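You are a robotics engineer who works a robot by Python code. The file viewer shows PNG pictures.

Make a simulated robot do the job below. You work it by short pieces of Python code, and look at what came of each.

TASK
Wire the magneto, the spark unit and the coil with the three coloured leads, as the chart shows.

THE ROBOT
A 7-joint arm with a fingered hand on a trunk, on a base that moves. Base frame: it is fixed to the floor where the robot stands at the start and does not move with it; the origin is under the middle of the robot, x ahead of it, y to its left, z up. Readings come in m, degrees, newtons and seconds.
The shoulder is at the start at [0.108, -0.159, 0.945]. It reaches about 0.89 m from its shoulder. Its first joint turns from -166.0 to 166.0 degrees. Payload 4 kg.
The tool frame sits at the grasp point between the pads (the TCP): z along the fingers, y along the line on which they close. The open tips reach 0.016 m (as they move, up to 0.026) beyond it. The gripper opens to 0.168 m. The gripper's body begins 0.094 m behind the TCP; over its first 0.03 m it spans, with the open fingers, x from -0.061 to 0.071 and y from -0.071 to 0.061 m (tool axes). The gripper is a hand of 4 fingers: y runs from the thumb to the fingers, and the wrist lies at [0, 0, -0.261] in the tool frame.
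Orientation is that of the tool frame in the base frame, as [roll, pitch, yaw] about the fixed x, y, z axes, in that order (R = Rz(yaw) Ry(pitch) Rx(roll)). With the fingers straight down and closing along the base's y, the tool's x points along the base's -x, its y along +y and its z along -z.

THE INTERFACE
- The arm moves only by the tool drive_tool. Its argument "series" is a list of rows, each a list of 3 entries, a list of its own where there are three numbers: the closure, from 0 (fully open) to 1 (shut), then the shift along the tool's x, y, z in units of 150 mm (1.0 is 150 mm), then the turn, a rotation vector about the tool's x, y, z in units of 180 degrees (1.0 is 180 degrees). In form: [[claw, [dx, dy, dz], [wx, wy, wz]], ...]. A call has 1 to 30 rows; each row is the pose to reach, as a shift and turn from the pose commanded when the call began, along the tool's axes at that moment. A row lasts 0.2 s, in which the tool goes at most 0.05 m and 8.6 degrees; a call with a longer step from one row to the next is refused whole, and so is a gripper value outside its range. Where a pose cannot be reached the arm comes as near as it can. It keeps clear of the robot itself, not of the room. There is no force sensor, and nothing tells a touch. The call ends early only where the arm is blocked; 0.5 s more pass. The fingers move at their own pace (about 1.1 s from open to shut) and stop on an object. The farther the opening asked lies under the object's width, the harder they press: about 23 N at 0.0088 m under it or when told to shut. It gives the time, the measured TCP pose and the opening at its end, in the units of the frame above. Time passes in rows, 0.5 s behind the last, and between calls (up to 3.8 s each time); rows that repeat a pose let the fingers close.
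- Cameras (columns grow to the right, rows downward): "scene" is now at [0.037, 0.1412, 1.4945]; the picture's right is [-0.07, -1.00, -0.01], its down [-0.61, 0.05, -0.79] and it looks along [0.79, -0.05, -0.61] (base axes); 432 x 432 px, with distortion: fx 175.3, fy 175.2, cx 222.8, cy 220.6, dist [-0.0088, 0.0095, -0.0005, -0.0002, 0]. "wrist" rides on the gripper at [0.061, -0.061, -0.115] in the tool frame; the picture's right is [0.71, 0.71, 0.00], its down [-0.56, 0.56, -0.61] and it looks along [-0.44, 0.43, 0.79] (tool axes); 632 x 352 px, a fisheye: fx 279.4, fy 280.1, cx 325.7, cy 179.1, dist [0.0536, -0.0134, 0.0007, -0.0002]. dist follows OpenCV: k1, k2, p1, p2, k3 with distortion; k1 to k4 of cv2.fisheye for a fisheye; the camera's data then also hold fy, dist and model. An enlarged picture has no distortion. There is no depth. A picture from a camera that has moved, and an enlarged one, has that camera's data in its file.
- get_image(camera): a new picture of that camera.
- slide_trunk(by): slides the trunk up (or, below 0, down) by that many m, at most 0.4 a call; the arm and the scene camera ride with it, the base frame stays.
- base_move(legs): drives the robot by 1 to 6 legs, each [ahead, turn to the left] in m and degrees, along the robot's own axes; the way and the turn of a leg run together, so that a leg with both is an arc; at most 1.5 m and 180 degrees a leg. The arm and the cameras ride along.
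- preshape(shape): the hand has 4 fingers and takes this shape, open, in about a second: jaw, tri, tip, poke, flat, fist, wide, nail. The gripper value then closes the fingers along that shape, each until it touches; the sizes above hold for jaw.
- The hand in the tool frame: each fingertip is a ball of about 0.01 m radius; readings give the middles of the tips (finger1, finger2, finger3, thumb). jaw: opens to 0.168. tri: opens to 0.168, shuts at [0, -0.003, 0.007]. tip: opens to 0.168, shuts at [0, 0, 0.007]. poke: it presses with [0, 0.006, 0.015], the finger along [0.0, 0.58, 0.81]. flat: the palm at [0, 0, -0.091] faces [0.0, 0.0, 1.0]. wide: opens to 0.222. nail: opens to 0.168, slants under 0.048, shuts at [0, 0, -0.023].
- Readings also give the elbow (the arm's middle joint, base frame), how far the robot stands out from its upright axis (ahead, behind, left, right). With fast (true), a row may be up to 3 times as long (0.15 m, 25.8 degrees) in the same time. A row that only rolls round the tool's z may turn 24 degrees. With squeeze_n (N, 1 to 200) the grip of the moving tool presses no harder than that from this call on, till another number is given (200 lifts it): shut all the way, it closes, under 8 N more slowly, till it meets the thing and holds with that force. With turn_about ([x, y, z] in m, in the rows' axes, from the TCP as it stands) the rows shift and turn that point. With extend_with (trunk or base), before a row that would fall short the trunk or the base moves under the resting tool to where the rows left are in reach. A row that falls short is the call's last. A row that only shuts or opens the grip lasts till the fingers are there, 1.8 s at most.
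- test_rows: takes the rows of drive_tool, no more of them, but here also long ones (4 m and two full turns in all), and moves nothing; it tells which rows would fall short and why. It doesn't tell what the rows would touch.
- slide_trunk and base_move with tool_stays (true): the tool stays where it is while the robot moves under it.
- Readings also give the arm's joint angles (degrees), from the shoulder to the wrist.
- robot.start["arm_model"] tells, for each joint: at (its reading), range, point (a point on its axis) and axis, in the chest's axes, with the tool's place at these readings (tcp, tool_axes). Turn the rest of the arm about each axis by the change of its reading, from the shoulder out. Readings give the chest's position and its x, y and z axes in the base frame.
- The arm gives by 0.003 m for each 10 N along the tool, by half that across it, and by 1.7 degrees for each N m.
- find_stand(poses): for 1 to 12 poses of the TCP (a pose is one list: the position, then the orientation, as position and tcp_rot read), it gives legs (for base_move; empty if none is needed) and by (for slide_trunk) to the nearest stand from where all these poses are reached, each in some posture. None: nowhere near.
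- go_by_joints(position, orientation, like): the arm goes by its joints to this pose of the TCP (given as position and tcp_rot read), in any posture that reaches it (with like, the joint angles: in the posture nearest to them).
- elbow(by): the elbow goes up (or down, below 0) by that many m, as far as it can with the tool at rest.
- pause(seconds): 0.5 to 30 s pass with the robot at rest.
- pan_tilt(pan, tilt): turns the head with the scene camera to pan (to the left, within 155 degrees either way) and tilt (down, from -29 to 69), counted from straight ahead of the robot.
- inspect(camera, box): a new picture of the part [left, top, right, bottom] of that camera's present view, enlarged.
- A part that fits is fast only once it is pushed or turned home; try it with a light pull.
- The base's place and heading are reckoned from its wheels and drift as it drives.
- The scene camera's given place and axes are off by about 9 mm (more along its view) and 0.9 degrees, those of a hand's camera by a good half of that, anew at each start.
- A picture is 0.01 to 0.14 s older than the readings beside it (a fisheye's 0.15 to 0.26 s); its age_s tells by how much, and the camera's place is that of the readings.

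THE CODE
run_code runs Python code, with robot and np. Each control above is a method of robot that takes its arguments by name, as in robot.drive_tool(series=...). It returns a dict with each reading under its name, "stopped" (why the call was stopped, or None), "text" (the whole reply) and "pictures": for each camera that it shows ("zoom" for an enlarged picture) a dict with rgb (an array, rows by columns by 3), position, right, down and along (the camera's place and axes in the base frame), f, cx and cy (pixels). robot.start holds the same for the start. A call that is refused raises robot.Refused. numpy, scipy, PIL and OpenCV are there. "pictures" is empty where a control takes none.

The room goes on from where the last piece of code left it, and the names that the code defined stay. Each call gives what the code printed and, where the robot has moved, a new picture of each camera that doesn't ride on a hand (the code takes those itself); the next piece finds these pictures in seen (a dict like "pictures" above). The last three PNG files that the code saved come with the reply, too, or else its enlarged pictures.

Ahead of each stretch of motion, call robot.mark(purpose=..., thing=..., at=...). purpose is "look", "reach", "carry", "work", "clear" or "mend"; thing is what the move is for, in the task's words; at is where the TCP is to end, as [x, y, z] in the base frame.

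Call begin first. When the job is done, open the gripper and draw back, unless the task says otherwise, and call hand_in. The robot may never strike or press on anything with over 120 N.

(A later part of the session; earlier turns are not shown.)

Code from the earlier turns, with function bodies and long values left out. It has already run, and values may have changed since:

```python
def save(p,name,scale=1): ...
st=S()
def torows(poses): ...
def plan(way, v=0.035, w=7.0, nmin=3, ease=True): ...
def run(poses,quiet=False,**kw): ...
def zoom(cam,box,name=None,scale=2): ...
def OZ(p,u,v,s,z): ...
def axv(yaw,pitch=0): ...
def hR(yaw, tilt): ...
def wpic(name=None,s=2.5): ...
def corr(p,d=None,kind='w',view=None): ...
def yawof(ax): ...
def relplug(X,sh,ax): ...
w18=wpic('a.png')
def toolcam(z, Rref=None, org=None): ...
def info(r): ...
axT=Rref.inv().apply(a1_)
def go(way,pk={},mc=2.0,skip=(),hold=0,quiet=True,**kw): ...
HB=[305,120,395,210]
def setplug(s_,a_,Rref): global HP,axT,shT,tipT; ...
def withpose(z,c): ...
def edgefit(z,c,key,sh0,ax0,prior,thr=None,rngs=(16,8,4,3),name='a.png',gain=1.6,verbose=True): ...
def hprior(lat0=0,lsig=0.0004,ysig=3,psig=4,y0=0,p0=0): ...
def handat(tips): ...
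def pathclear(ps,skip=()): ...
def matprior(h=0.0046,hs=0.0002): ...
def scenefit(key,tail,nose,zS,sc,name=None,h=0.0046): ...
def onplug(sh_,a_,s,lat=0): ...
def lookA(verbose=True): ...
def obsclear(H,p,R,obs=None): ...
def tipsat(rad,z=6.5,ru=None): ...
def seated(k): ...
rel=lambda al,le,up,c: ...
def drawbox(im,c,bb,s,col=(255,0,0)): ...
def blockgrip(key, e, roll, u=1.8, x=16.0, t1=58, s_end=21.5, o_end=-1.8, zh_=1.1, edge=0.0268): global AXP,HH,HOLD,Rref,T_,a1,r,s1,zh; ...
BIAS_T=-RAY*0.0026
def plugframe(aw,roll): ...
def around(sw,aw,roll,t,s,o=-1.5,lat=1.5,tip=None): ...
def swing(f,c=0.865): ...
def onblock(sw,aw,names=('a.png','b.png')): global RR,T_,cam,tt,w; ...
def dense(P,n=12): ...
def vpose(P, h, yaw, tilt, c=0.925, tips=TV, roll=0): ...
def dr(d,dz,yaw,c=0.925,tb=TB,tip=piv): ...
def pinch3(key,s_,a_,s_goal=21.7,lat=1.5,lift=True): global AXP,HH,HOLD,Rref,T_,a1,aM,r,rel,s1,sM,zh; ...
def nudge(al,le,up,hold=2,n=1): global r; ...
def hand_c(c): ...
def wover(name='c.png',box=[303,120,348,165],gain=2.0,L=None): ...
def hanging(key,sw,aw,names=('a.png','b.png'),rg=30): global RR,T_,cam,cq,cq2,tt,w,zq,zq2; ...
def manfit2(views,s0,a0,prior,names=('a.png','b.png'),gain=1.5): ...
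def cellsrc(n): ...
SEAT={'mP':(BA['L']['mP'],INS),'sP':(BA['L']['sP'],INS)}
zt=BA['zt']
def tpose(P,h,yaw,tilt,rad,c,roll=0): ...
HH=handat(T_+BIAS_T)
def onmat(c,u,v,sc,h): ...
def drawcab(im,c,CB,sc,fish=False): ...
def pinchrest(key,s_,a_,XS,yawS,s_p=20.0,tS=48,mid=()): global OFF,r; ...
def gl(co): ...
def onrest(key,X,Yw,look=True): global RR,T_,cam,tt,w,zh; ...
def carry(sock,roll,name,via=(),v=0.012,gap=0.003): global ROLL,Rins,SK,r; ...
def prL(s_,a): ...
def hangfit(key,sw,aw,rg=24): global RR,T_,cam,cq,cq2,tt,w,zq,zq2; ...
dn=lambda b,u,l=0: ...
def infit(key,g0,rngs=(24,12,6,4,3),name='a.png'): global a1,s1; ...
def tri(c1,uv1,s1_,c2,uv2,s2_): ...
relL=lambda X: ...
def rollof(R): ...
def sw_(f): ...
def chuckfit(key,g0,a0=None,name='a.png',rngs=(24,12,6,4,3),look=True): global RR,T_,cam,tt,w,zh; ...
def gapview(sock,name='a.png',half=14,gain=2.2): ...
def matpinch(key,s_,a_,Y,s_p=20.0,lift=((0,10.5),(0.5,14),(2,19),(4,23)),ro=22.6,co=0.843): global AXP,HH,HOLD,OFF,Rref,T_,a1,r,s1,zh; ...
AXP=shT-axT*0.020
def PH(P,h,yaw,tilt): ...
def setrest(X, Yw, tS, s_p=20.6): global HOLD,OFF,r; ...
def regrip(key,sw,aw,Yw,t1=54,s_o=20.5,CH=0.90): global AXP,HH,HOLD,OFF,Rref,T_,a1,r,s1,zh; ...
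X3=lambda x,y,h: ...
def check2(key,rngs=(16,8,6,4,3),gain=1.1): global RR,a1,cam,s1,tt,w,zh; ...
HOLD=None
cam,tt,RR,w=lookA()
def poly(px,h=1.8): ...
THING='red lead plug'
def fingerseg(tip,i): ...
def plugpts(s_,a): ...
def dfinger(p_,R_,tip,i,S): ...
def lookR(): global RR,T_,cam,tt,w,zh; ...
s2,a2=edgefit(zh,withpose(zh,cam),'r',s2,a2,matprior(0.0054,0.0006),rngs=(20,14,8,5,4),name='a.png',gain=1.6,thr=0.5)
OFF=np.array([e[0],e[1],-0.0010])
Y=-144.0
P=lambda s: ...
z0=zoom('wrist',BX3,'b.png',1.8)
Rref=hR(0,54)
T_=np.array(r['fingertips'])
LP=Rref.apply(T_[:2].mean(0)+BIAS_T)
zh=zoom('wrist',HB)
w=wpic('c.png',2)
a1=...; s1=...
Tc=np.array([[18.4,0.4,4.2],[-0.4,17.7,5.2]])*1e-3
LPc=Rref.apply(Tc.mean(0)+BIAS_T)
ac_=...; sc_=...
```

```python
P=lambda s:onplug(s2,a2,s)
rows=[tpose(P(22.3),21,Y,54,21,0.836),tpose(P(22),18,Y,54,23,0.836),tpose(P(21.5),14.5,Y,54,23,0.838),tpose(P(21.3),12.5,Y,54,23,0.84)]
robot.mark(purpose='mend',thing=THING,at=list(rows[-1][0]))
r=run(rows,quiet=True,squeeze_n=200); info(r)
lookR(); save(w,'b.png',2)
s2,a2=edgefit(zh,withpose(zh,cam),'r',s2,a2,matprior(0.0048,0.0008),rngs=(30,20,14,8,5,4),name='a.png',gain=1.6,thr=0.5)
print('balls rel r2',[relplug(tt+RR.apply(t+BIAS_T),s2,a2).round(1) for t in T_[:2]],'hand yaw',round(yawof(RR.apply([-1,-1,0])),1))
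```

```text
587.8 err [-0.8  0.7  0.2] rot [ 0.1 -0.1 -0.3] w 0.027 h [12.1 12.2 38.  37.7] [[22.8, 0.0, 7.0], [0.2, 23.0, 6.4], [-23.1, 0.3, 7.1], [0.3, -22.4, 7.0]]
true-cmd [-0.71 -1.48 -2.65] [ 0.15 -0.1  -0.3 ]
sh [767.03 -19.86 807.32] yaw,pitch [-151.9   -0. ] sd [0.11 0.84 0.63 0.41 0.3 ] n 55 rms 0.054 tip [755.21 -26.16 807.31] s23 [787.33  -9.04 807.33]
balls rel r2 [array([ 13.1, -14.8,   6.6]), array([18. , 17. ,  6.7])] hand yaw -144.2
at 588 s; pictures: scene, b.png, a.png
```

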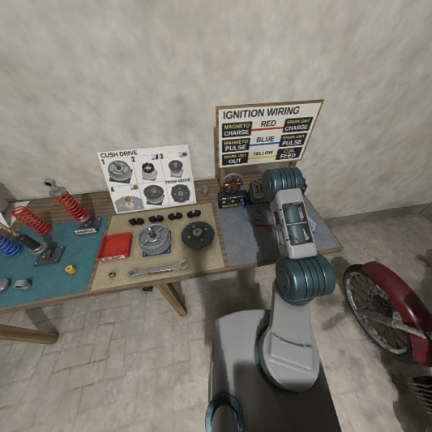

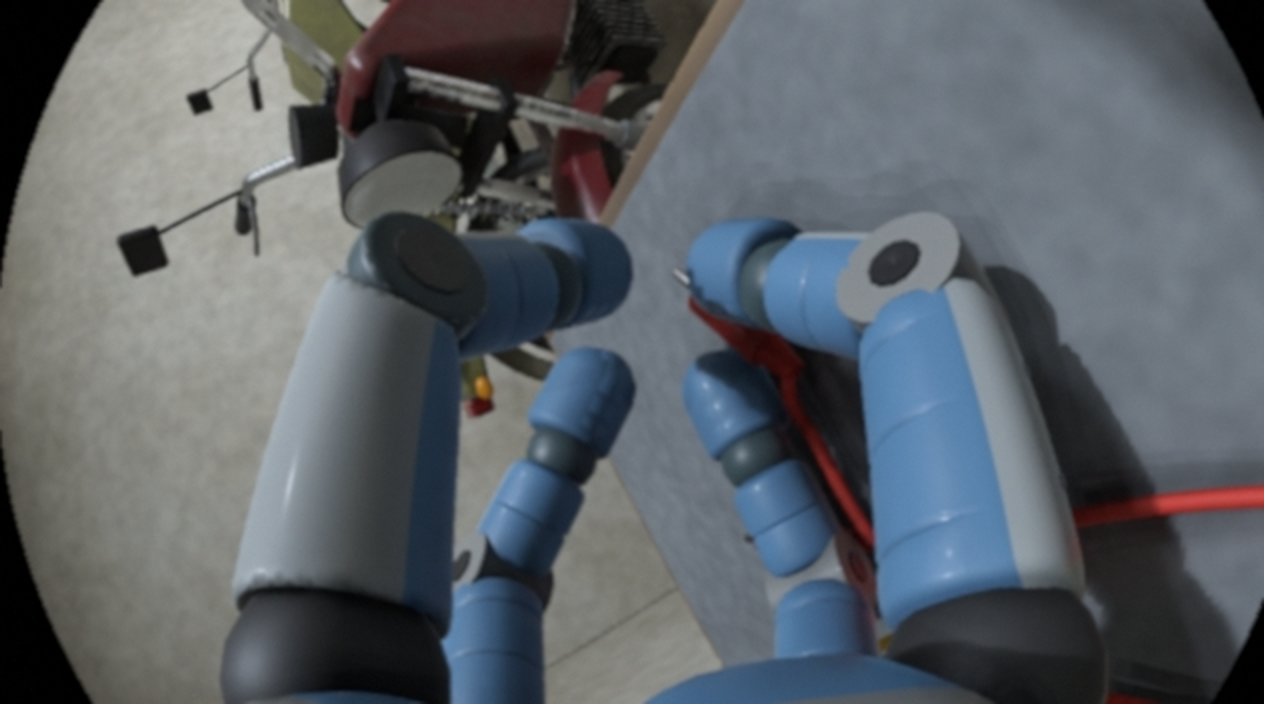

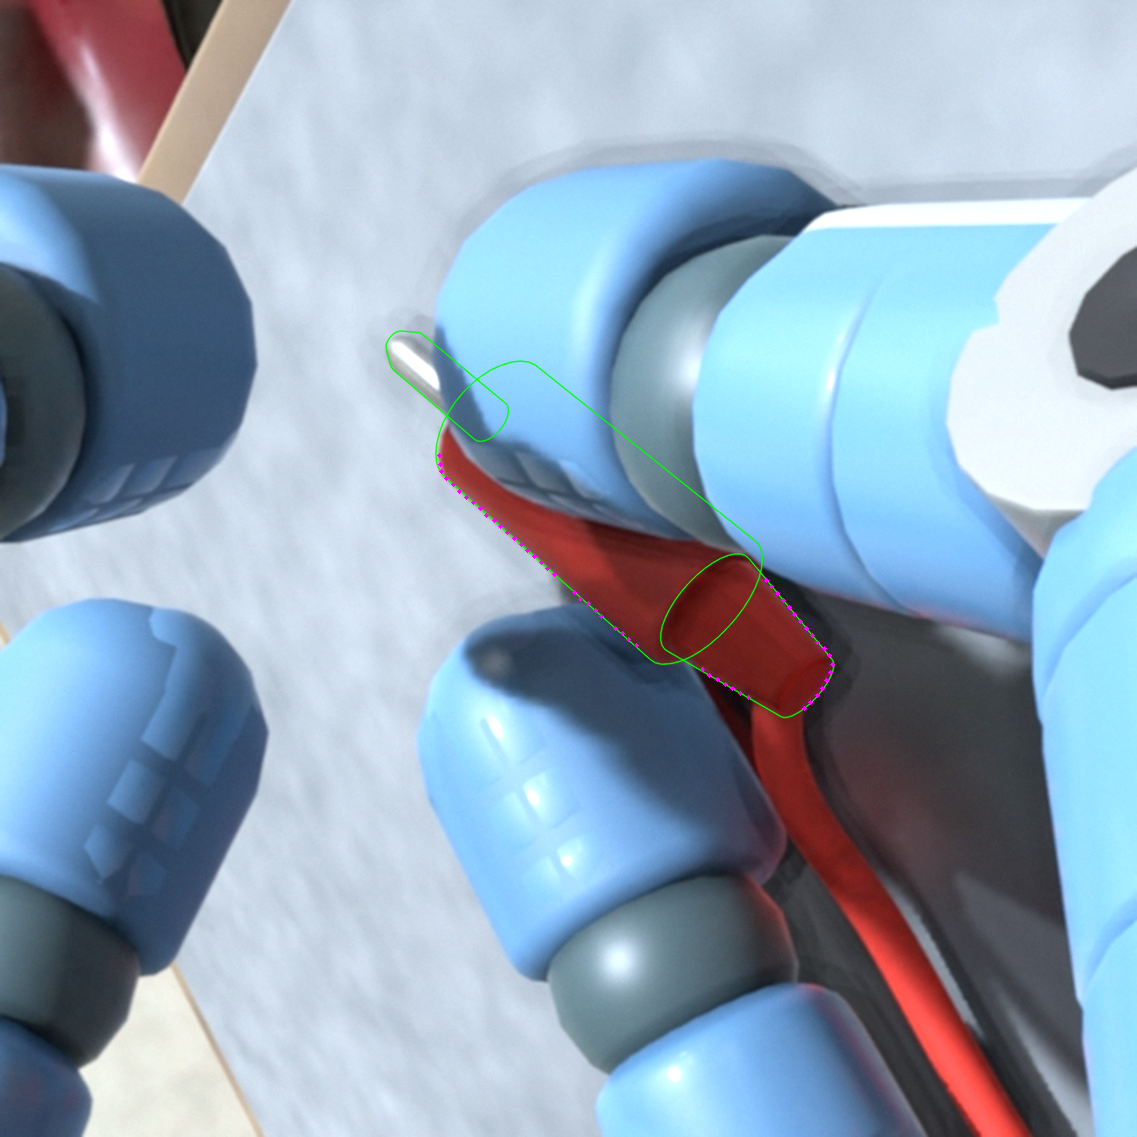

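```python
def deeppinch(key,s_,a_,Y,s_p=19.5,tl=54,hpress=3.8,lift=((0,7.5),(0,11),(0.5,15),(1.5,19)),ro=22.8,co=0.841,thr=0.5):
    global r,Rref,zh,T_,s1,a1,AXP,HH,HOLD,z0,Tc
    P=lambda s:onplug(s_,a_,s); Xm=tt+RR.apply(T_[:2].mean(0)+BIAS_T); y0=yawof(st.R.apply([-1,-1,0])); X1=P(s_p+1.3)
    h0=(st.p+OFF+st.R.apply(tipsat(ro)[:2].mean(0)+BIAS_T))[2]*1e3-zt*1e3
    rows=[tpose(Xm+(X1-Xm)*f,h,y0+(Y-y0)*f,tl,ro,co) for f,h in ((0.45,h0-0.25*(h0-8)),(0.9,h0-0.6*(h0-8)),(1,8.3),(1,6.8))]
    cl=[tpose(P(s_p+0.6),hpress+1.4,Y,tl,20,0.886),tpose(P(s_p),hpress,Y,tl,18.3,0.886)]
    up_=[tpose(P(s_p+b),h,Y,tl,18.3,0.886) for b,h in lift]
    t=robot.test_rows(series=torows(rows+cl+up_))['text']; assert t.startswith('every'),t
    print(pathclear(rows+up_,('table',)))
    r=run(rows,quiet=True,squeeze_n=200); info(r)
    r=run(cl,quiet=True,squeeze_n=4); info(r); z0=zoom('wrist',HB); Tc=np.array(r['fingertips'])
    Rref=hR(0,tl); LPc=Rref.apply(Tc[:2].mean(0)+BIAS_T)
    s1,a1=edgefit(z0,toolcam(z0,Rref),key,LPc+np.array([s_p,0,-4.2])*1e-3,axv(0,0),hprior(LPc[1]-0.0004,0.0004,3,1,0,0),name='b.png',rngs=(30,16,8,4,3),gain=1.4,thr=thr)
    print('at closing s,lat,o',relplug(LPc,s1,a1).round(1)); return up_
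def liftfit(key,up_,thr=0.5):
    global r,zh,T_,s1,a1,AXP,HH,HOLD
    robot.mark(purpose='carry',thing=THING,at=list(up_[-1][0]))
    r=run(up_,quiet=True); info(r); zh=zoom('wrist',HB); T_=np.array(r['fingertips']); LP=Rref.apply(T_[:2].mean(0)+BIAS_T)
    s1,a1=edgefit(zh,toolcam(zh,Rref),key,s1,a1,hprior(LP[1]-0.0004,0.0004,3,4,0,0),name='a.png',rngs=(20,12,8,4,3),gain=1.4,thr=thr)
    setplug(s1,a1,Rref); AXP=shT-axT*0.021; HH=handat(T_+BIAS_T); HOLD=np.vstack([HH,HP]); print('s,lat,o',relplug(LP,s1,a1).round(1))
e=tt-st.p; OFF=np.array([e[0]*0.7,e[1]*0.5,-0.0010])
robot.mark(purpose='reach',thing=THING,at=list(tpose(onplug(s2,a2,20),8,-151.5,54,18.3,0.886)[0]))
up_=deeppinch('r',s2,a2,-152,s_p=20.3); print(r['joint angles'],r['elbow'])
```

```text
Traceback (most recent call last):
  File "code357", line 24, in <module>
    up_=deeppinch('r',s2,a2,-152,s_p=20.3); print(r['joint angles'],r['elbow'])
  File "code357", line 9, in deeppinch
    t=robot.test_rows(series=torows(rows+cl+up_))['text']; assert t.startswith('every'),t
                                                                  ~~~~~~~~~~~~^^^^^^^^^
AssertionError: would fall short: row 9, 10 (row 9: joint 5 at its end (1 is at the shoulder); short by 0.005 m and 0.0 degrees; the last pose is in reach with the trunk moved by 0.05 m; with extend_with the robot looks for a place from which the rows are in reach)
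fingertips at the last pose, as now bent (base frame): [[0.779, 0.004, 0.819], [0.794, -0.025, 0.819], [0.777, -0.034, 0.845], [0.762, -0.005, 0.845]]
at 588 s; pictures: scene
```

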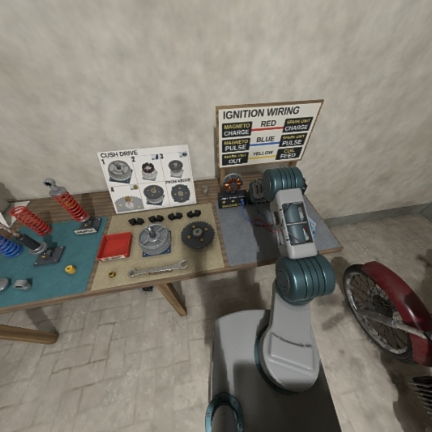

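```python
def deeppinch(key,s_,a_,Y,s_p=19.5,tl=54,hpress=3.8,lift=((0,7.5),(0,11),(0.5,15),(1.5,19)),ro=22.8,co=0.841,thr=0.5,dy=0):
    global r,Rref,zh,T_,s1,a1,AXP,HH,HOLD,z0,Tc
    P=lambda s:onplug(s_,a_,s); Xm=tt+RR.apply(T_[:2].mean(0)+BIAS_T); y0=yawof(st.R.apply([-1,-1,0])); X1=P(s_p+1.3); t0=np.degrees(np.arccos(-st.R.apply([0,0,1])[2]))
    h0=(st.p+OFF+st.R.apply(tipsat(ro)[:2].mean(0)+BIAS_T))[2]*1e3-zt*1e3
    rows=[tpose(Xm+(X1-Xm)*f,h,y0+(Y-y0)*f,t0+(tl-t0)*f,ro,co) for f,h in ((0.45,h0-0.25*(h0-8)),(0.9,h0-0.6*(h0-8)),(1,8.3),(1,6.8))]
    cl=[tpose(P(s_p+0.6),hpress+1.4,Y,tl,20,0.886),tpose(P(s_p),hpress,Y,tl,18.3,0.886)]
    up_=[tpose(P(s_p+b),h,Y+dy*max(0,h-11)/8,tl,18.3,0.886) for b,h in lift]
    t=robot.test_rows(series=torows(rows+cl+up_))['text']; assert t.startswith('every'),t
    print(pathclear(rows+up_,('table',)))
    r=run(rows,quiet=True,squeeze_n=200); info(r)
    r=run(cl,quiet=True,squeeze_n=4); info(r); z0=zoom('wrist',HB); Tc=np.array(r['fingertips'])
    Rref=hR(0,tl); LPc=Rref.apply(Tc[:2].mean(0)+BIAS_T)
    try:
        s1,a1=edgefit(z0,toolcam(z0,Rref),key,LPc+np.array([s_p,0,-4.2])*1e-3,axv(0,0),hprior(LPc[1]-0.0004,0.0004,3,1,0,0),name='b.png',rngs=(30,16,8,4,3),gain=1.4,thr=thr)
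        print('at closing s,lat,o',relplug(LPc,s1,a1).round(1))
    except Exception as ex: print(ex); save(z0,'b.png',1.8)
    return up_
up_=deeppinch('r',s2,a2,-151,s_p=20.3,tl=48,dy=3); print(r['joint angles'],r['elbow'])
liftfit('r',up_)
```

```text
(np.float64(65.6), 'blue', 0)
589.0 err [-0.6  1.5  1.9] rot [-0.  -0.1 -0.3] w 0.0268 h [ 9.4  9.2 31.6 31.3] [[21.2, 0.4, 5.5], [0.3, 21.0, 6.1], [-23.1, 0.3, 7.1], [0.3, -22.4, 7.0]]
589.6 err [-0.9  1.8  4.3] rot [-0.  -0.1 -0.3] w 0.0268 h [ 9.6  9.3 27.4 29. ] [[18.2, 0.1, 3.4], [0.1, 17.6, 4.4], [-17.6, 0.8, 4.4], [-0.1, -19.4, 4.1]]
sh [ 14.53  -2.11 -15.46] yaw,pitch [-0.2 -0.2] sd [0.3  0.24 0.28 0.54 0.49] n 48 rms 0.062 tip [ 27.93  -2.16 -15.5 ] s23 [ -8.47  -2.02 -15.39]
at closing s,lat,o [21.5  0.3  5. ]
[17.7, -23.9, 53.1, 89.0, 69.9, 63.6, -47.4] [0.7836, 0.1661, 1.1633]
590.9 err [-0.9 -0.5 -1.1] rot [ 0.   0.  -0.3] w 0.0264 h [18.1 18.5 36.7 38.8] [[19.5, -0.5, 4.8], [0.5, 17.4, 5.1], [-15.6, 0.4, 3.9], [-0.1, -19.4, 4.1]]
sh [ 14.03  -2.66 -15.71] yaw,pitch [ 0.5 -0.4] sd [0.32 0.24 0.28 0.52 0.53] n 49 rms 0.051 tip [ 27.43  -2.54 -15.81] s23 [ -8.97  -2.87 -15.55]
s,lat,o [20.5  0.2  4.3]
at 591 s; pictures: scene, b.png, a.png
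```

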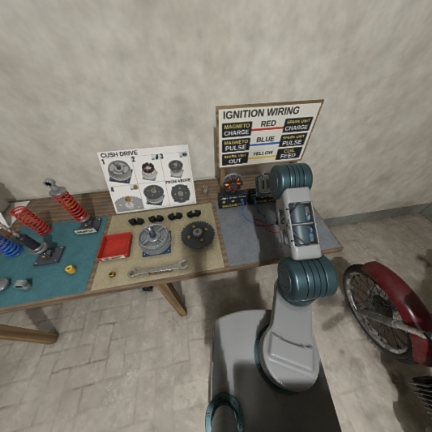

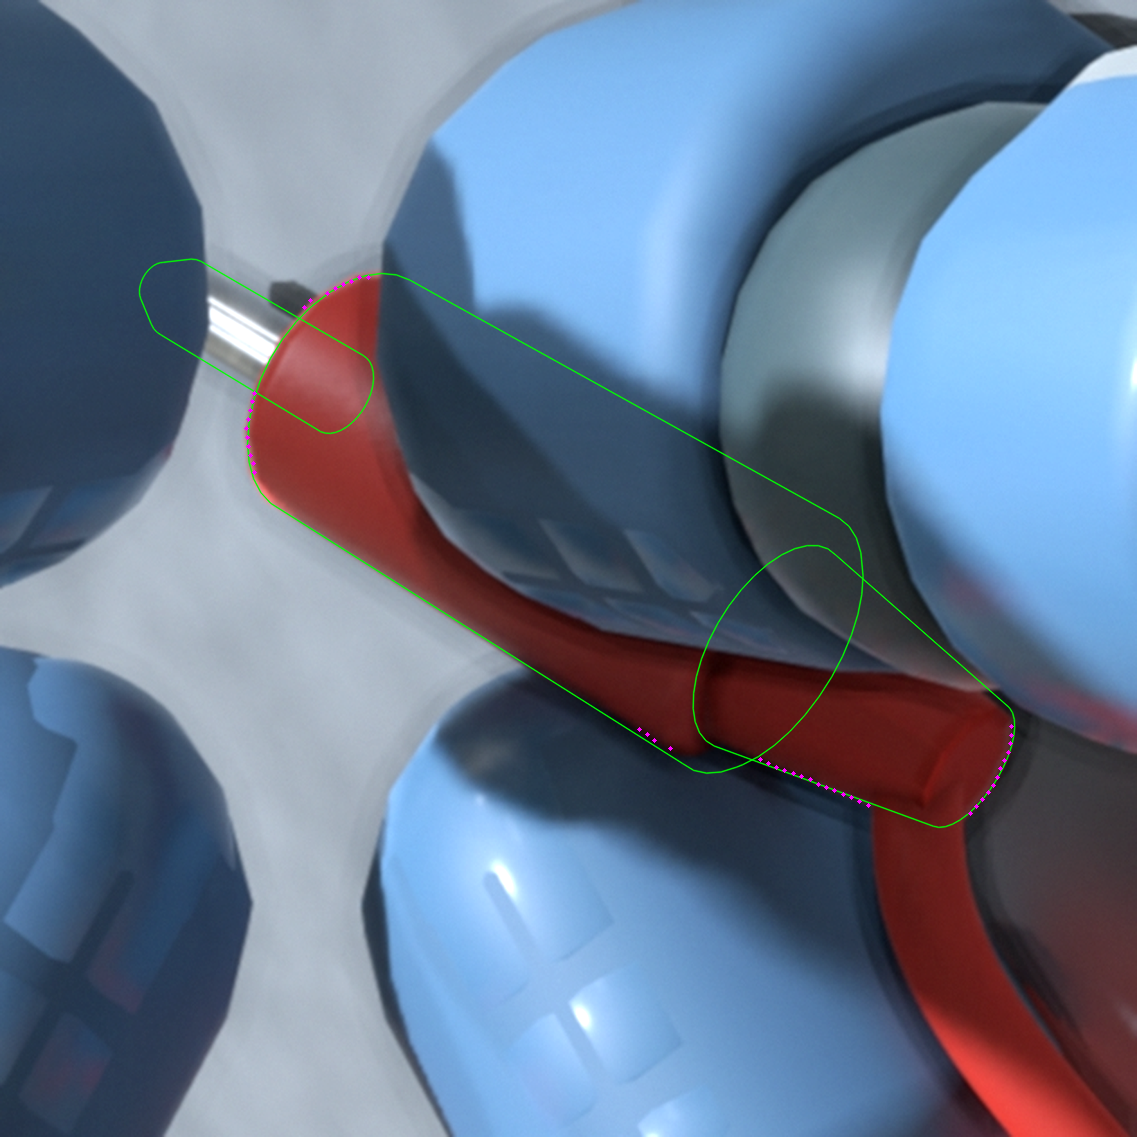

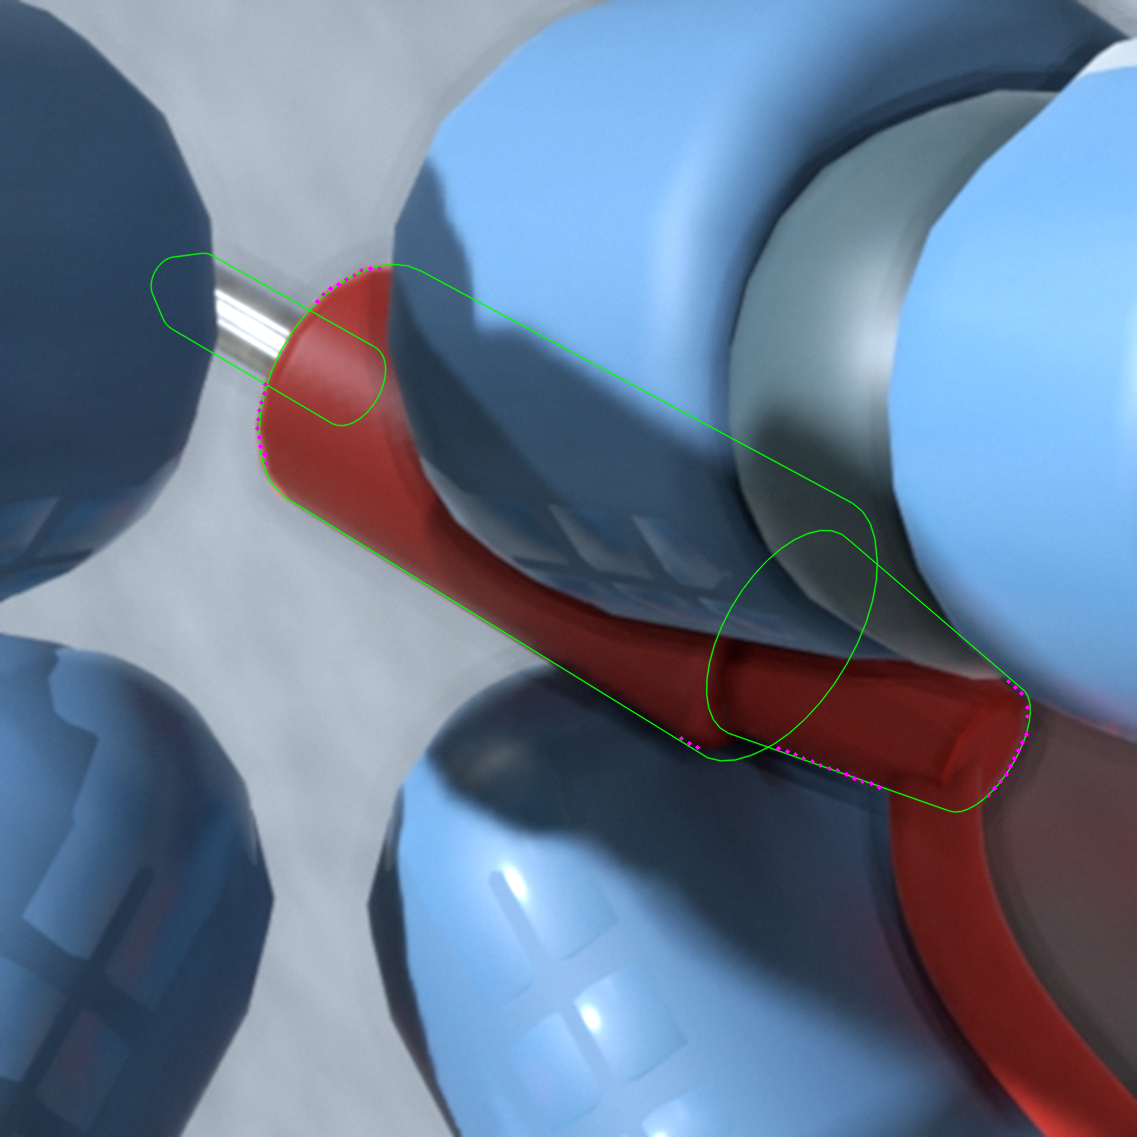

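```python
zh=zoom('wrist',HB); LP=Rref.apply(T_[:2].mean(0)+BIAS_T)
sx,ax_=edgefit(zh,toolcam(zh,Rref),'r',s1,a1,hprior(LP[1]-0.0003,0.0004,3,4,0,0),name=None,rngs=(12,8,4,3),thr=0.5); print('s,lat,o',relplug(LP,sx,ax_).round(1),((sx-s1)*1e3).round(2))
assert abs((sx-s1)[2])<0.0006
OFF=np.array([0,0,-0.0003])
way=[PH(np.array(p_),h,y,48) for p_,h,y in (((0.791,-0.024),28,-135),((0.815,-0.052),42,-105),((0.86,-0.066),47,-62),((0.903,-0.046),45,-20),((0.922,-0.006),35,12),((0.926,0.026),25,27))]
ps=plan(way,v=0.013,w=7); print(len(ps),pathclear(ps),min(min(obsclear(HOLD,p,R,SEAT).values()) for p,R,c in ps))
robot.mark(purpose='carry',thing=THING+', onto the lying yellow cable to grip it at its middle',at=list(way[-1][0]))
r=go(way,pk=dict(v=0.013,w=7),hold=1,mc=0.5); print(r['joint angles'])
cam,tt,RR,w=lookA(); save(w,'b.png',2); zh=zoom('wrist',HB); T_=np.array(r['fingertips']); LP=Rref.apply(T_[:2].mean(0)+BIAS_T)
z=zoom('scene',[230,175,320,265],'c.png',2.8)
s1,a1=edgefit(zh,toolcam(zh,Rref),'r',s1,a1,hprior(LP[1]-0.0003,0.0004,3,4,0,0),name='a.png',rngs=(24,12,8,4,3),gain=1.3,thr=0.5); print('s,lat,o',relplug(LP,s1,a1).round(1))
```

```text
sh [ 14.12  -2.61 -15.8 ] yaw,pitch [ 0.4 -0.3] sd [0.32 0.24 0.28 0.53 0.54] n 51 rms 0.053 tip [ 27.52  -2.51 -15.88] s23 [ -8.88  -2.77 -15.66]
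s,lat,o [20.6  0.1  4.4] [ 0.09  0.05 -0.09]
28 (np.float64(11.7), 'table', 0) 63.4
rows 28 clearance (np.float64(11.7), 'table', 0)
599.3 err [-0.5 -0.5 -0.5] rot [-0.3  0.2  0.1] w 0.02 h [25.7 27.3 45.6 45.6] [[19.7, -0.4, 6.9], [-1.2, 18.8, 5.8], [-18.8, 0.4, 6.5], [0.1, -18.4, 6.6]]
[95.2, -77.8, 47.1, 89.6, -38.5, 9.2, -172.9]
n 33 rings 2 y 0.003 0.113 shift [ 1.    0.76 -0.09] sd [0.41 0.23 0.31] rot [ 0.12  0.09 -0.15] rms 0.41
true-cmd [-0.68  1.   -0.11] [-0.11  0.27 -0.27]
Traceback (most recent call last):
  File "code155", line 31, in <lambda>
    x0=x.copy(); so=least_squares(lambda d:f(x0+d-1),np.ones(5),diff_step=1e-2); x=x0+so.x-1
                                           ~^^^^^^^^
  File "code155", line 29, in f
    s_,a=x[:3]*1e-3,axv(*x[3:]); e=udist(c,s_,a,U)*mm; e=np.sign(e)*gg*np.sqrt(np.log1p((e/gg)**2))
                                   ~~~~~^^^^^^^^^^
  File "code98", line 14, in udist
    b,rl,_=parts(sh,ax); return np.minimum(sdist(c,b,uv),sdist(c,rl,uv))
                                           ~~~~~^^^^^^^^
  File "code51", line 11, in sdist
    E=ConvexHull(projN(p,pts3)).equations; return (uv@E[:,:2].T+E[:,2]).max(1)
                                                   ~~^~~~~~~~~~
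ValueError: matmul: Input operand 1 has a mismatch in its core dimension 0, with gufunc signature (n?,k),(k,m?)->(n?,m?) (size 2 is different from 0)
at 599 s; pictures: scene, b.png, c.png
```

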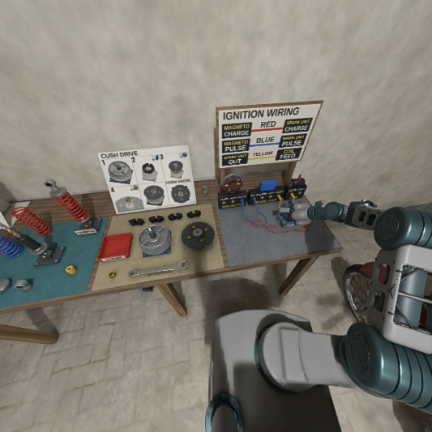

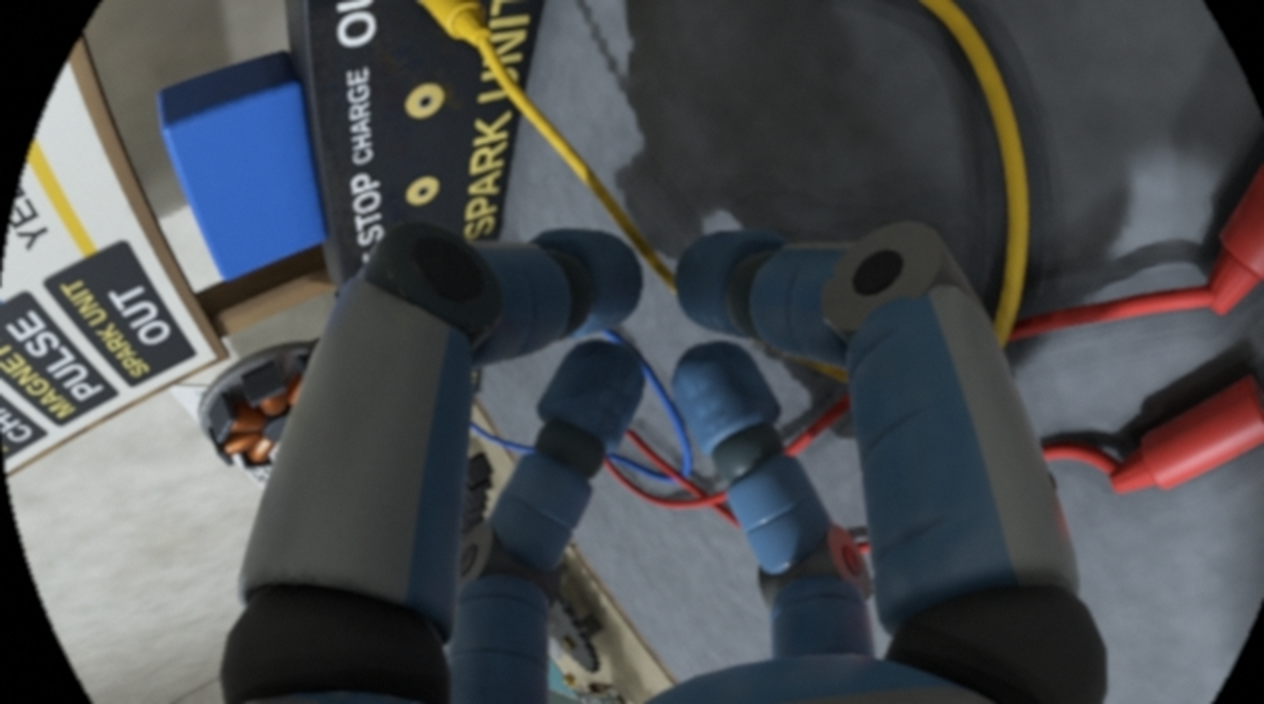

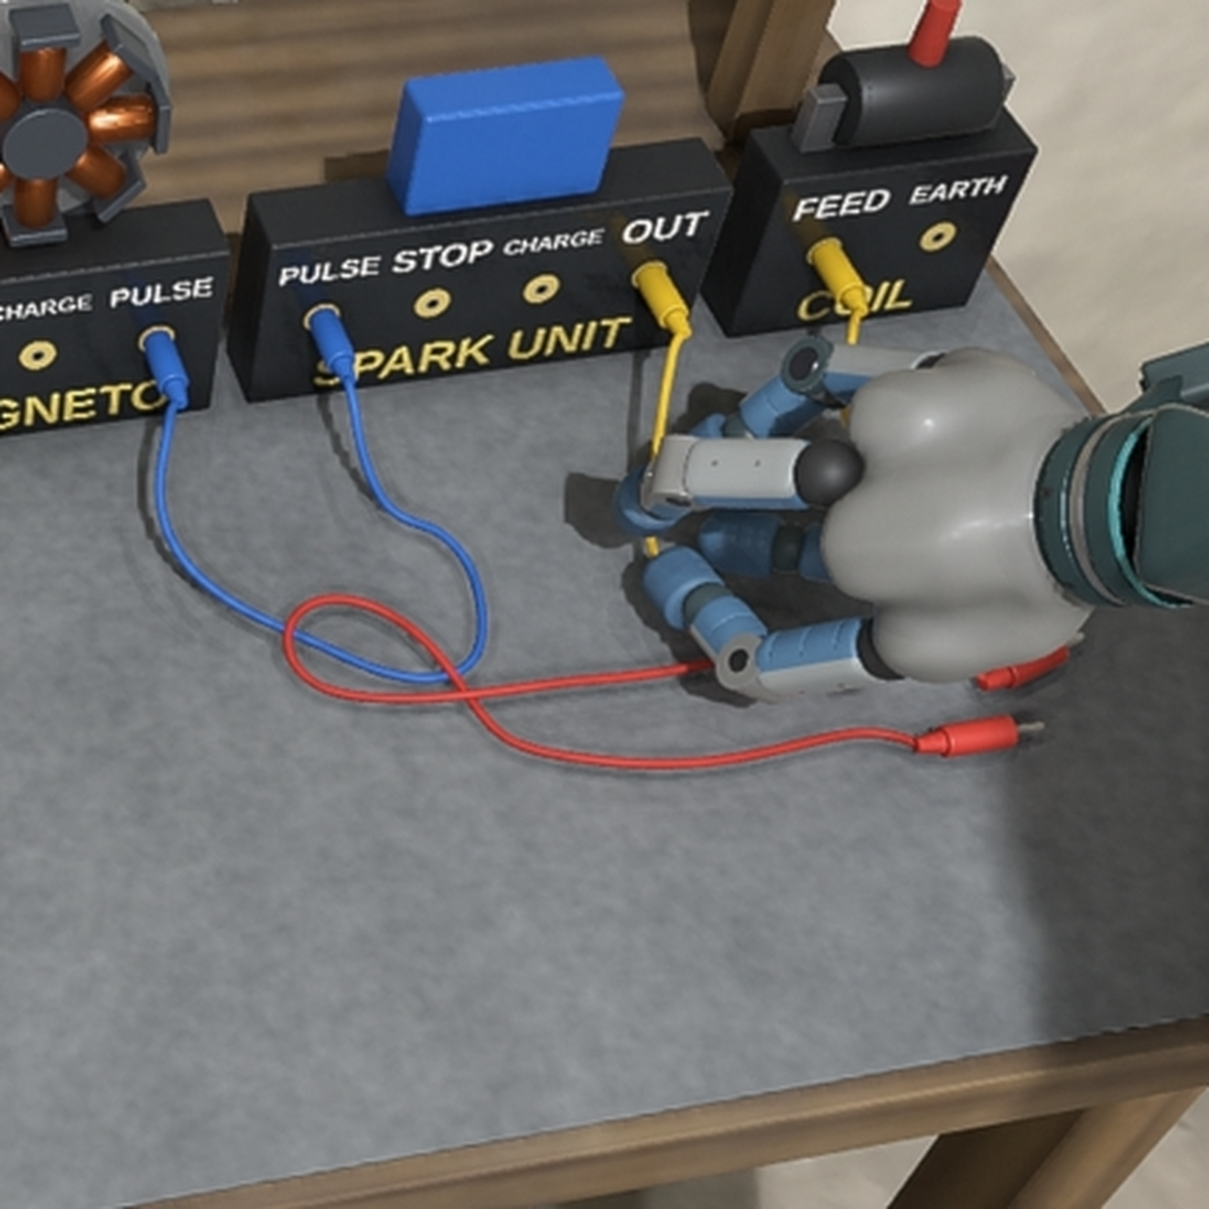

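```python
HOLD=None
zq=zoom('wrist',[470,60,632,260]); cq=withpose(zq,cam); save(zq,'a.png',1.8)
zq2=zoom('wrist',[400,0,600,200]); cq2=withpose(zq2,cam); save(zq2,'b.png',1.8)
z2=zoom('scene',[285,210,321,246],'c.png',2.8)
print(zq['rgb'].shape,zq2['rgb'].shape)
```

```text
(632, 632, 3) (632, 632, 3)
at 599 s; pictures: a.png, b.png, c.png
```

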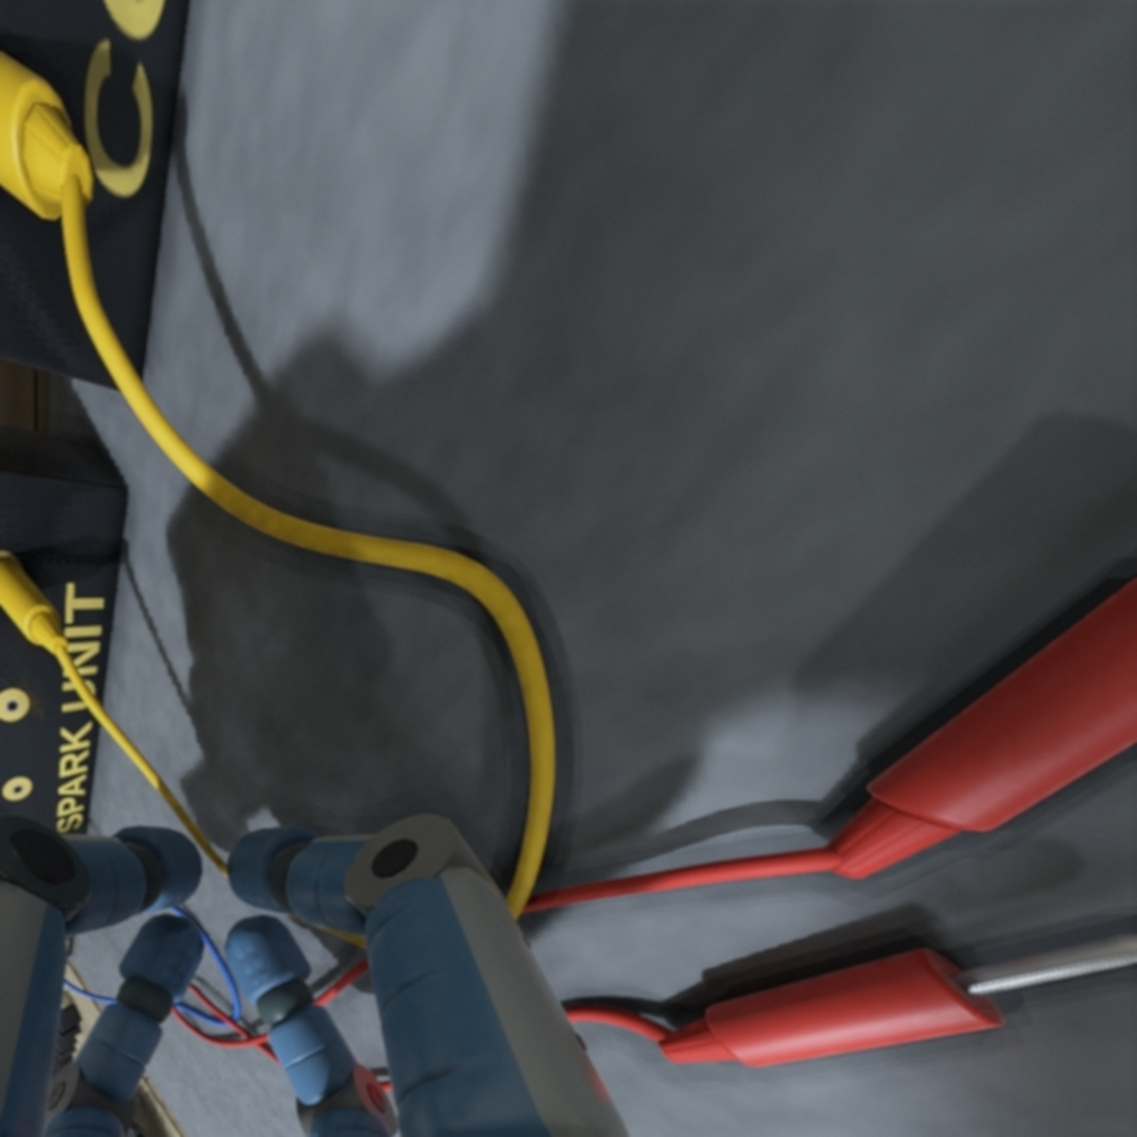

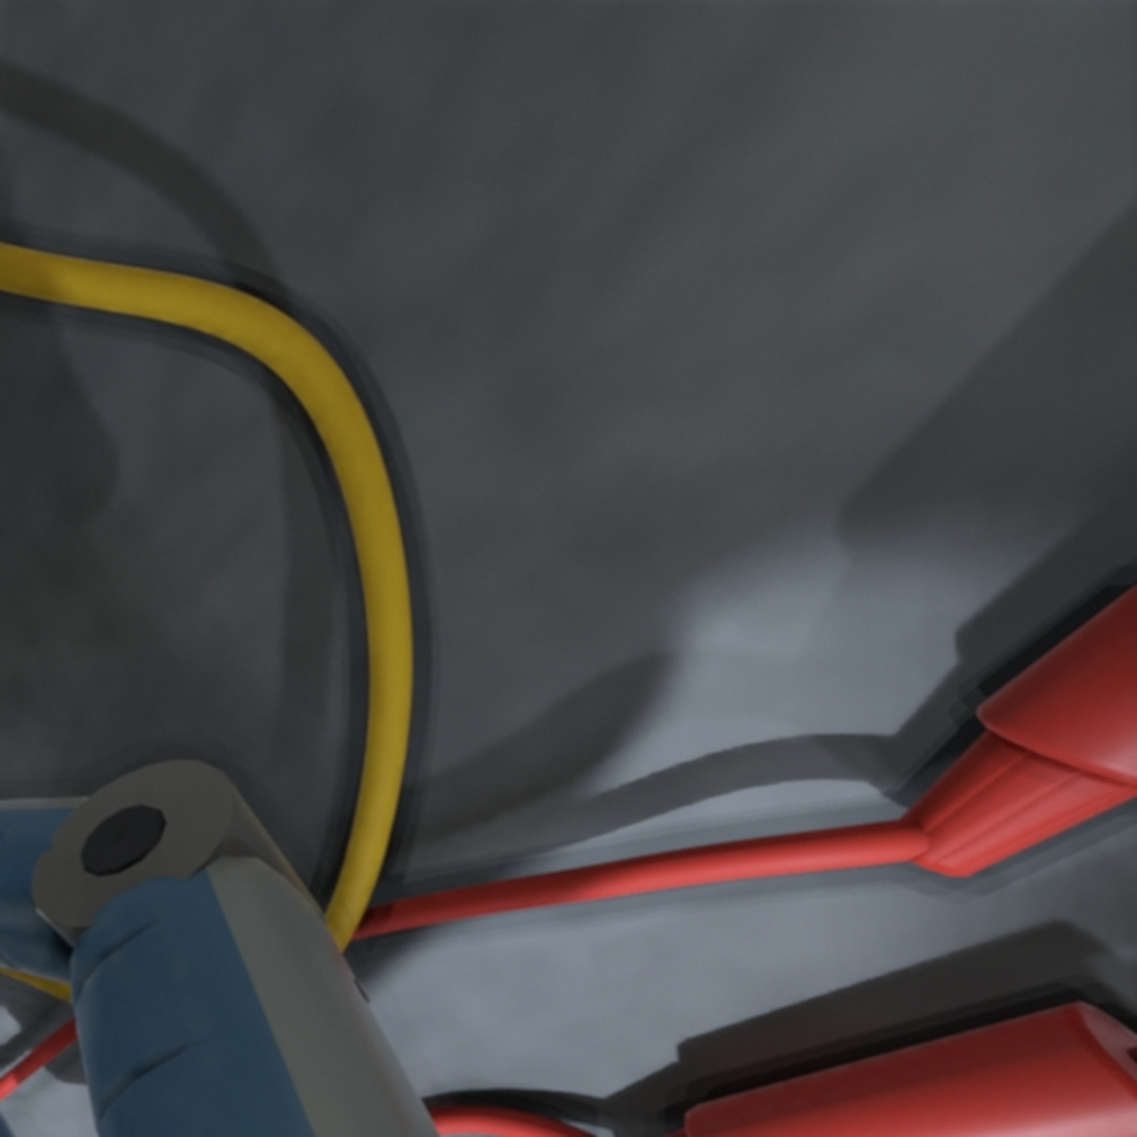

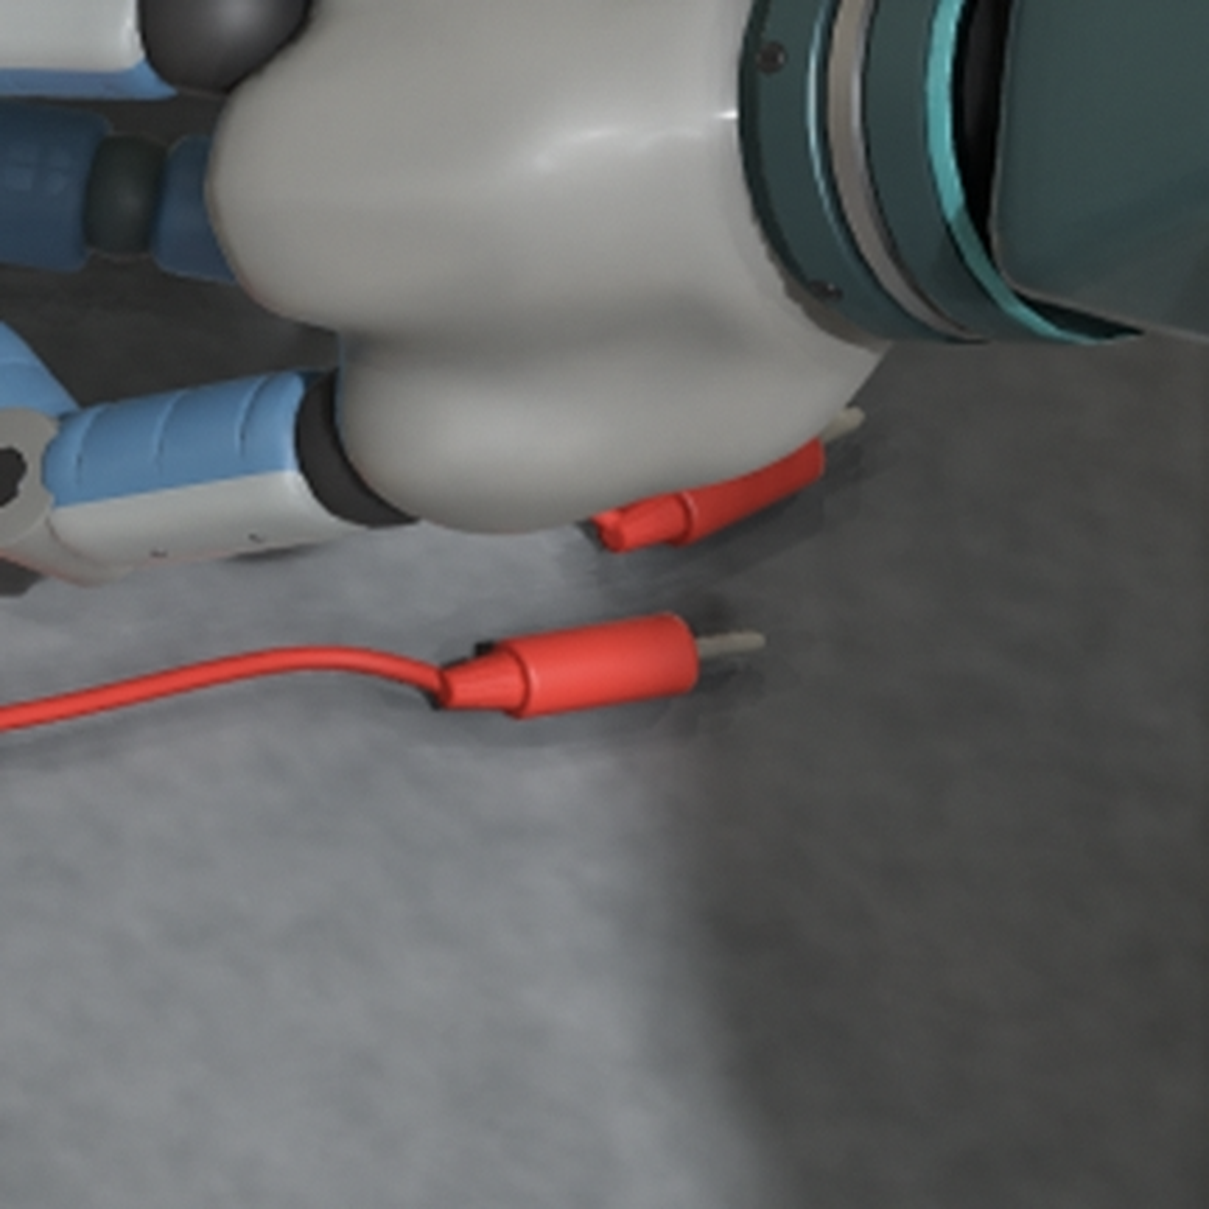

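```python
cS2=corr(z2,kind='s',view='s8')
sr1,ar1,_=scenefit('r',(445,690),(695,650),z2,2.8,name='a.png',h=0.006)
A=OZ(cS2,605,533,2.8,zt+0.0059); B=OZ(cS2,858,415,2.8,zt+0.0059); ar2=(B-A)/np.linalg.norm(B-A); print(A,B,yawof(ar2),np.linalg.norm(B-A)); sr2=A+ar2*0.0355
Aw=onmat(cq,845,862,1.8,5.9); Bw=onmat(cq,1137,662,1.8,5.9); print('wrist r2 tail',Aw,yawof(Bw-Aw),'r1 tail',onmat(cq,668,1050,1.8,5.9))
Y2=np.array([onmat(cq,u,v,1.8,h) for u,v,h in [(310,533,9),(380,550,5),(450,567,2.5),(500,600,1.8),(527,660,2.5),(540,730,4),(542,800,5),(532,870,5.4),(518,905,5.4)]]); print(Y2.round(4))
print('shadow',np.array([onmat(cq,u,v,1.8,0) for u,v in [(330,440),(410,480),(460,535),(490,620),(498,700),(495,780)]]).round(4))
RS=np.array([onmat(cq,u,v,1.8,h) for u,v,h in [(835,858,6),(740,870,9),(640,885,6),(530,902,2)]]); print(RS.round(4))
OFF=np.zeros(3)
for tl in (54,48,42):
    for s in (22,20,17):
        p_,R_,_=tpose(onplug(sr2,ar2,s),10.3,yawof(ar2),tl,22,0.85); print(tl,s,dfinger(p_,R_,tipsat(22)[0],0,plugpts(sr1,ar1)))
```

```text
sh [838.47 -56.91 809.14] yaw,pitch [-90.6  -0.2] sd [0.15 0.17 0.2  0.31 0.29] n 50 rms 0.098 tip [838.32 -70.31 809.11] s23 [838.73 -33.91 809.2 ]
[ 0.8608 -0.0578  0.8091] [ 0.8738 -0.1058  0.8091] -74.85708794184153 0.04972860497233774
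wrist r2 tail [ 0.8623 -0.0599  0.8091] -73.85102925571998 r1 tail [ 0.8407 -0.0209  0.8091]
[[ 0.9757 -0.0507  0.8122]
 [ 0.9595 -0.055   0.8082]
 [ 0.9446 -0.059   0.8057]
 [ 0.932  -0.0594  0.805 ]
 [ 0.9199 -0.055   0.8057]
 [ 0.9081 -0.0483  0.8072]
 [ 0.8972 -0.0398  0.8082]
 [ 0.8866 -0.0285  0.8086]
 [ 0.8818 -0.0207  0.8086]]
shadow [[ 0.9867 -0.0631  0.8032]
 [ 0.9637 -0.0652  0.8032]
 [ 0.9475 -0.0631  0.8032]
 [ 0.9317 -0.0558  0.8032]
 [ 0.9193 -0.0466  0.8032]
 [ 0.9073 -0.0348  0.8032]]
[[ 0.8634 -0.0596  0.8092]
 [ 0.8685 -0.0522  0.8122]
 [ 0.8731 -0.0402  0.8092]
 [ 0.8805 -0.0214  0.8052]]
54 22 [16.4 12.8  9.3  6.1  3.6  2.9  7.  11.8 18.1 24.6]
54 20 [18.3 14.6 11.1  7.9  5.1  3.1  6.7 11.4 17.6 24. ]
54 17 [21.2 17.5 14.  10.6  7.6  4.1  6.1 10.7 16.9 23.3]
48 22 [16.4 12.9  9.7  6.9  4.9  4.9  9.1 13.9 20.3 26.9]
48 20 [18.3 14.8 11.5  8.6  6.3  5.1  8.8 13.6 19.9 26.5]
48 17 [21.2 17.7 14.3 11.3  8.7  6.   8.3 13.  19.3 25.8]
42 22 [16.4 13.1 10.2  7.8  6.3  6.9 11.3 16.4 23.  29.8]
42 20 [18.3 15.  12.   9.4  7.6  7.2 11.  16.  22.6 29.4]
42 17 [21.2 17.9 14.8 12.   9.9  8.1 10.7 15.5 22.1 28.8]
at 599 s; pictures: a.png
```

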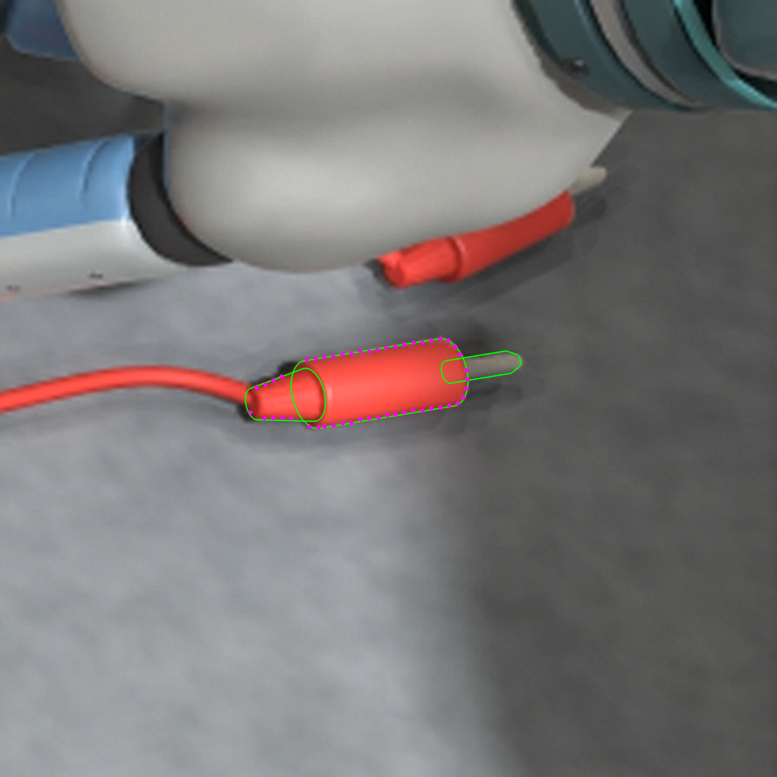

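```python
OFF=np.array([0.0,0.0003,-0.0003]); Y=-90.6
way=[tpose(np.array([0.912,0.016]),42,8,48,21,0.86),tpose(np.array([0.868,-0.015]),44,-45,48,23,0.838),tpose(onplug(sr1,ar1,22.5),28,-84,48,23,0.838),tpose(onplug(sr1,ar1,21.5),16,Y,48,23,0.838)]
robot.mark(purpose='reach',thing=THING+' (the end for magneto CHARGE)',at=list(way[-1][0]))
r=go(way,pk=dict(v=0.016,w=7.5),hold=1,mc=0.5,squeeze_n=200); print(r['joint angles'])
lookR(); save(w,'b.png',2); ttR=tt.copy()
try:
    cam,tt,RR,w=lookA()
except Exception as ex: print('no face fix',ex); lookR()
sA,aA=edgefit(zh,withpose(zh,cam),'r',sr1,ar1,matprior(0.0059,0.0006),rngs=(30,20,14,8,5,4),name='a.png',gain=1.4,thr=0.5)
print('balls rel',[relplug(tt+RR.apply(t+BIAS_T),sA,aA).round(1) for t in T_[:2]],'hand yaw',round(yawof(RR.apply([-1,-1,0])),1))
z=zoom('scene',[230,175,320,265],'c.png',2.8)
```

```text
rows 18 clearance (np.float64(3.0), 'table', 17)
603.9 err [-0.9 -0.7 -0.3] rot [ 0.2 -0.1 -0.2] w 0.0263 h [13.5 14.5 38.5 38.3] [[22.8, 0.5, 7.5], [0.3, 22.1, 6.9], [-22.8, 0.3, 6.2], [0.4, -23.2, 6.6]]
[76.7, -103.3, 53.8, 83.9, 63.1, 36.6, -72.1]
true-cmd [ 0.24 -2.19 -0.95] [ 0.09 -0.12 -0.22]
n 12 rings 0 y -0.127 -0.061 shift [0.44 0.62 0.65] sd [0.77 0.67 0.71] rot [ 0.15 -0.06  0.04] rms 0.33
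true-cmd [ 0.81 -1.3  -0.43] [ 0.24 -0.18 -0.18]
sh [839.57 -56.74 809.09] yaw,pitch [-90.7   0. ] sd [0.36 0.37 0.39 0.33 0.29] n 52 rms 0.063 tip [839.41 -70.14 809.09] s23 [839.85 -33.74 809.08]
balls rel [array([ 19.2, -16. ,   9.1]), array([19.2, 15.2, 10.1])] hand yaw -91.0
at 604 s; pictures: scene, b.png, a.png, c.png
```

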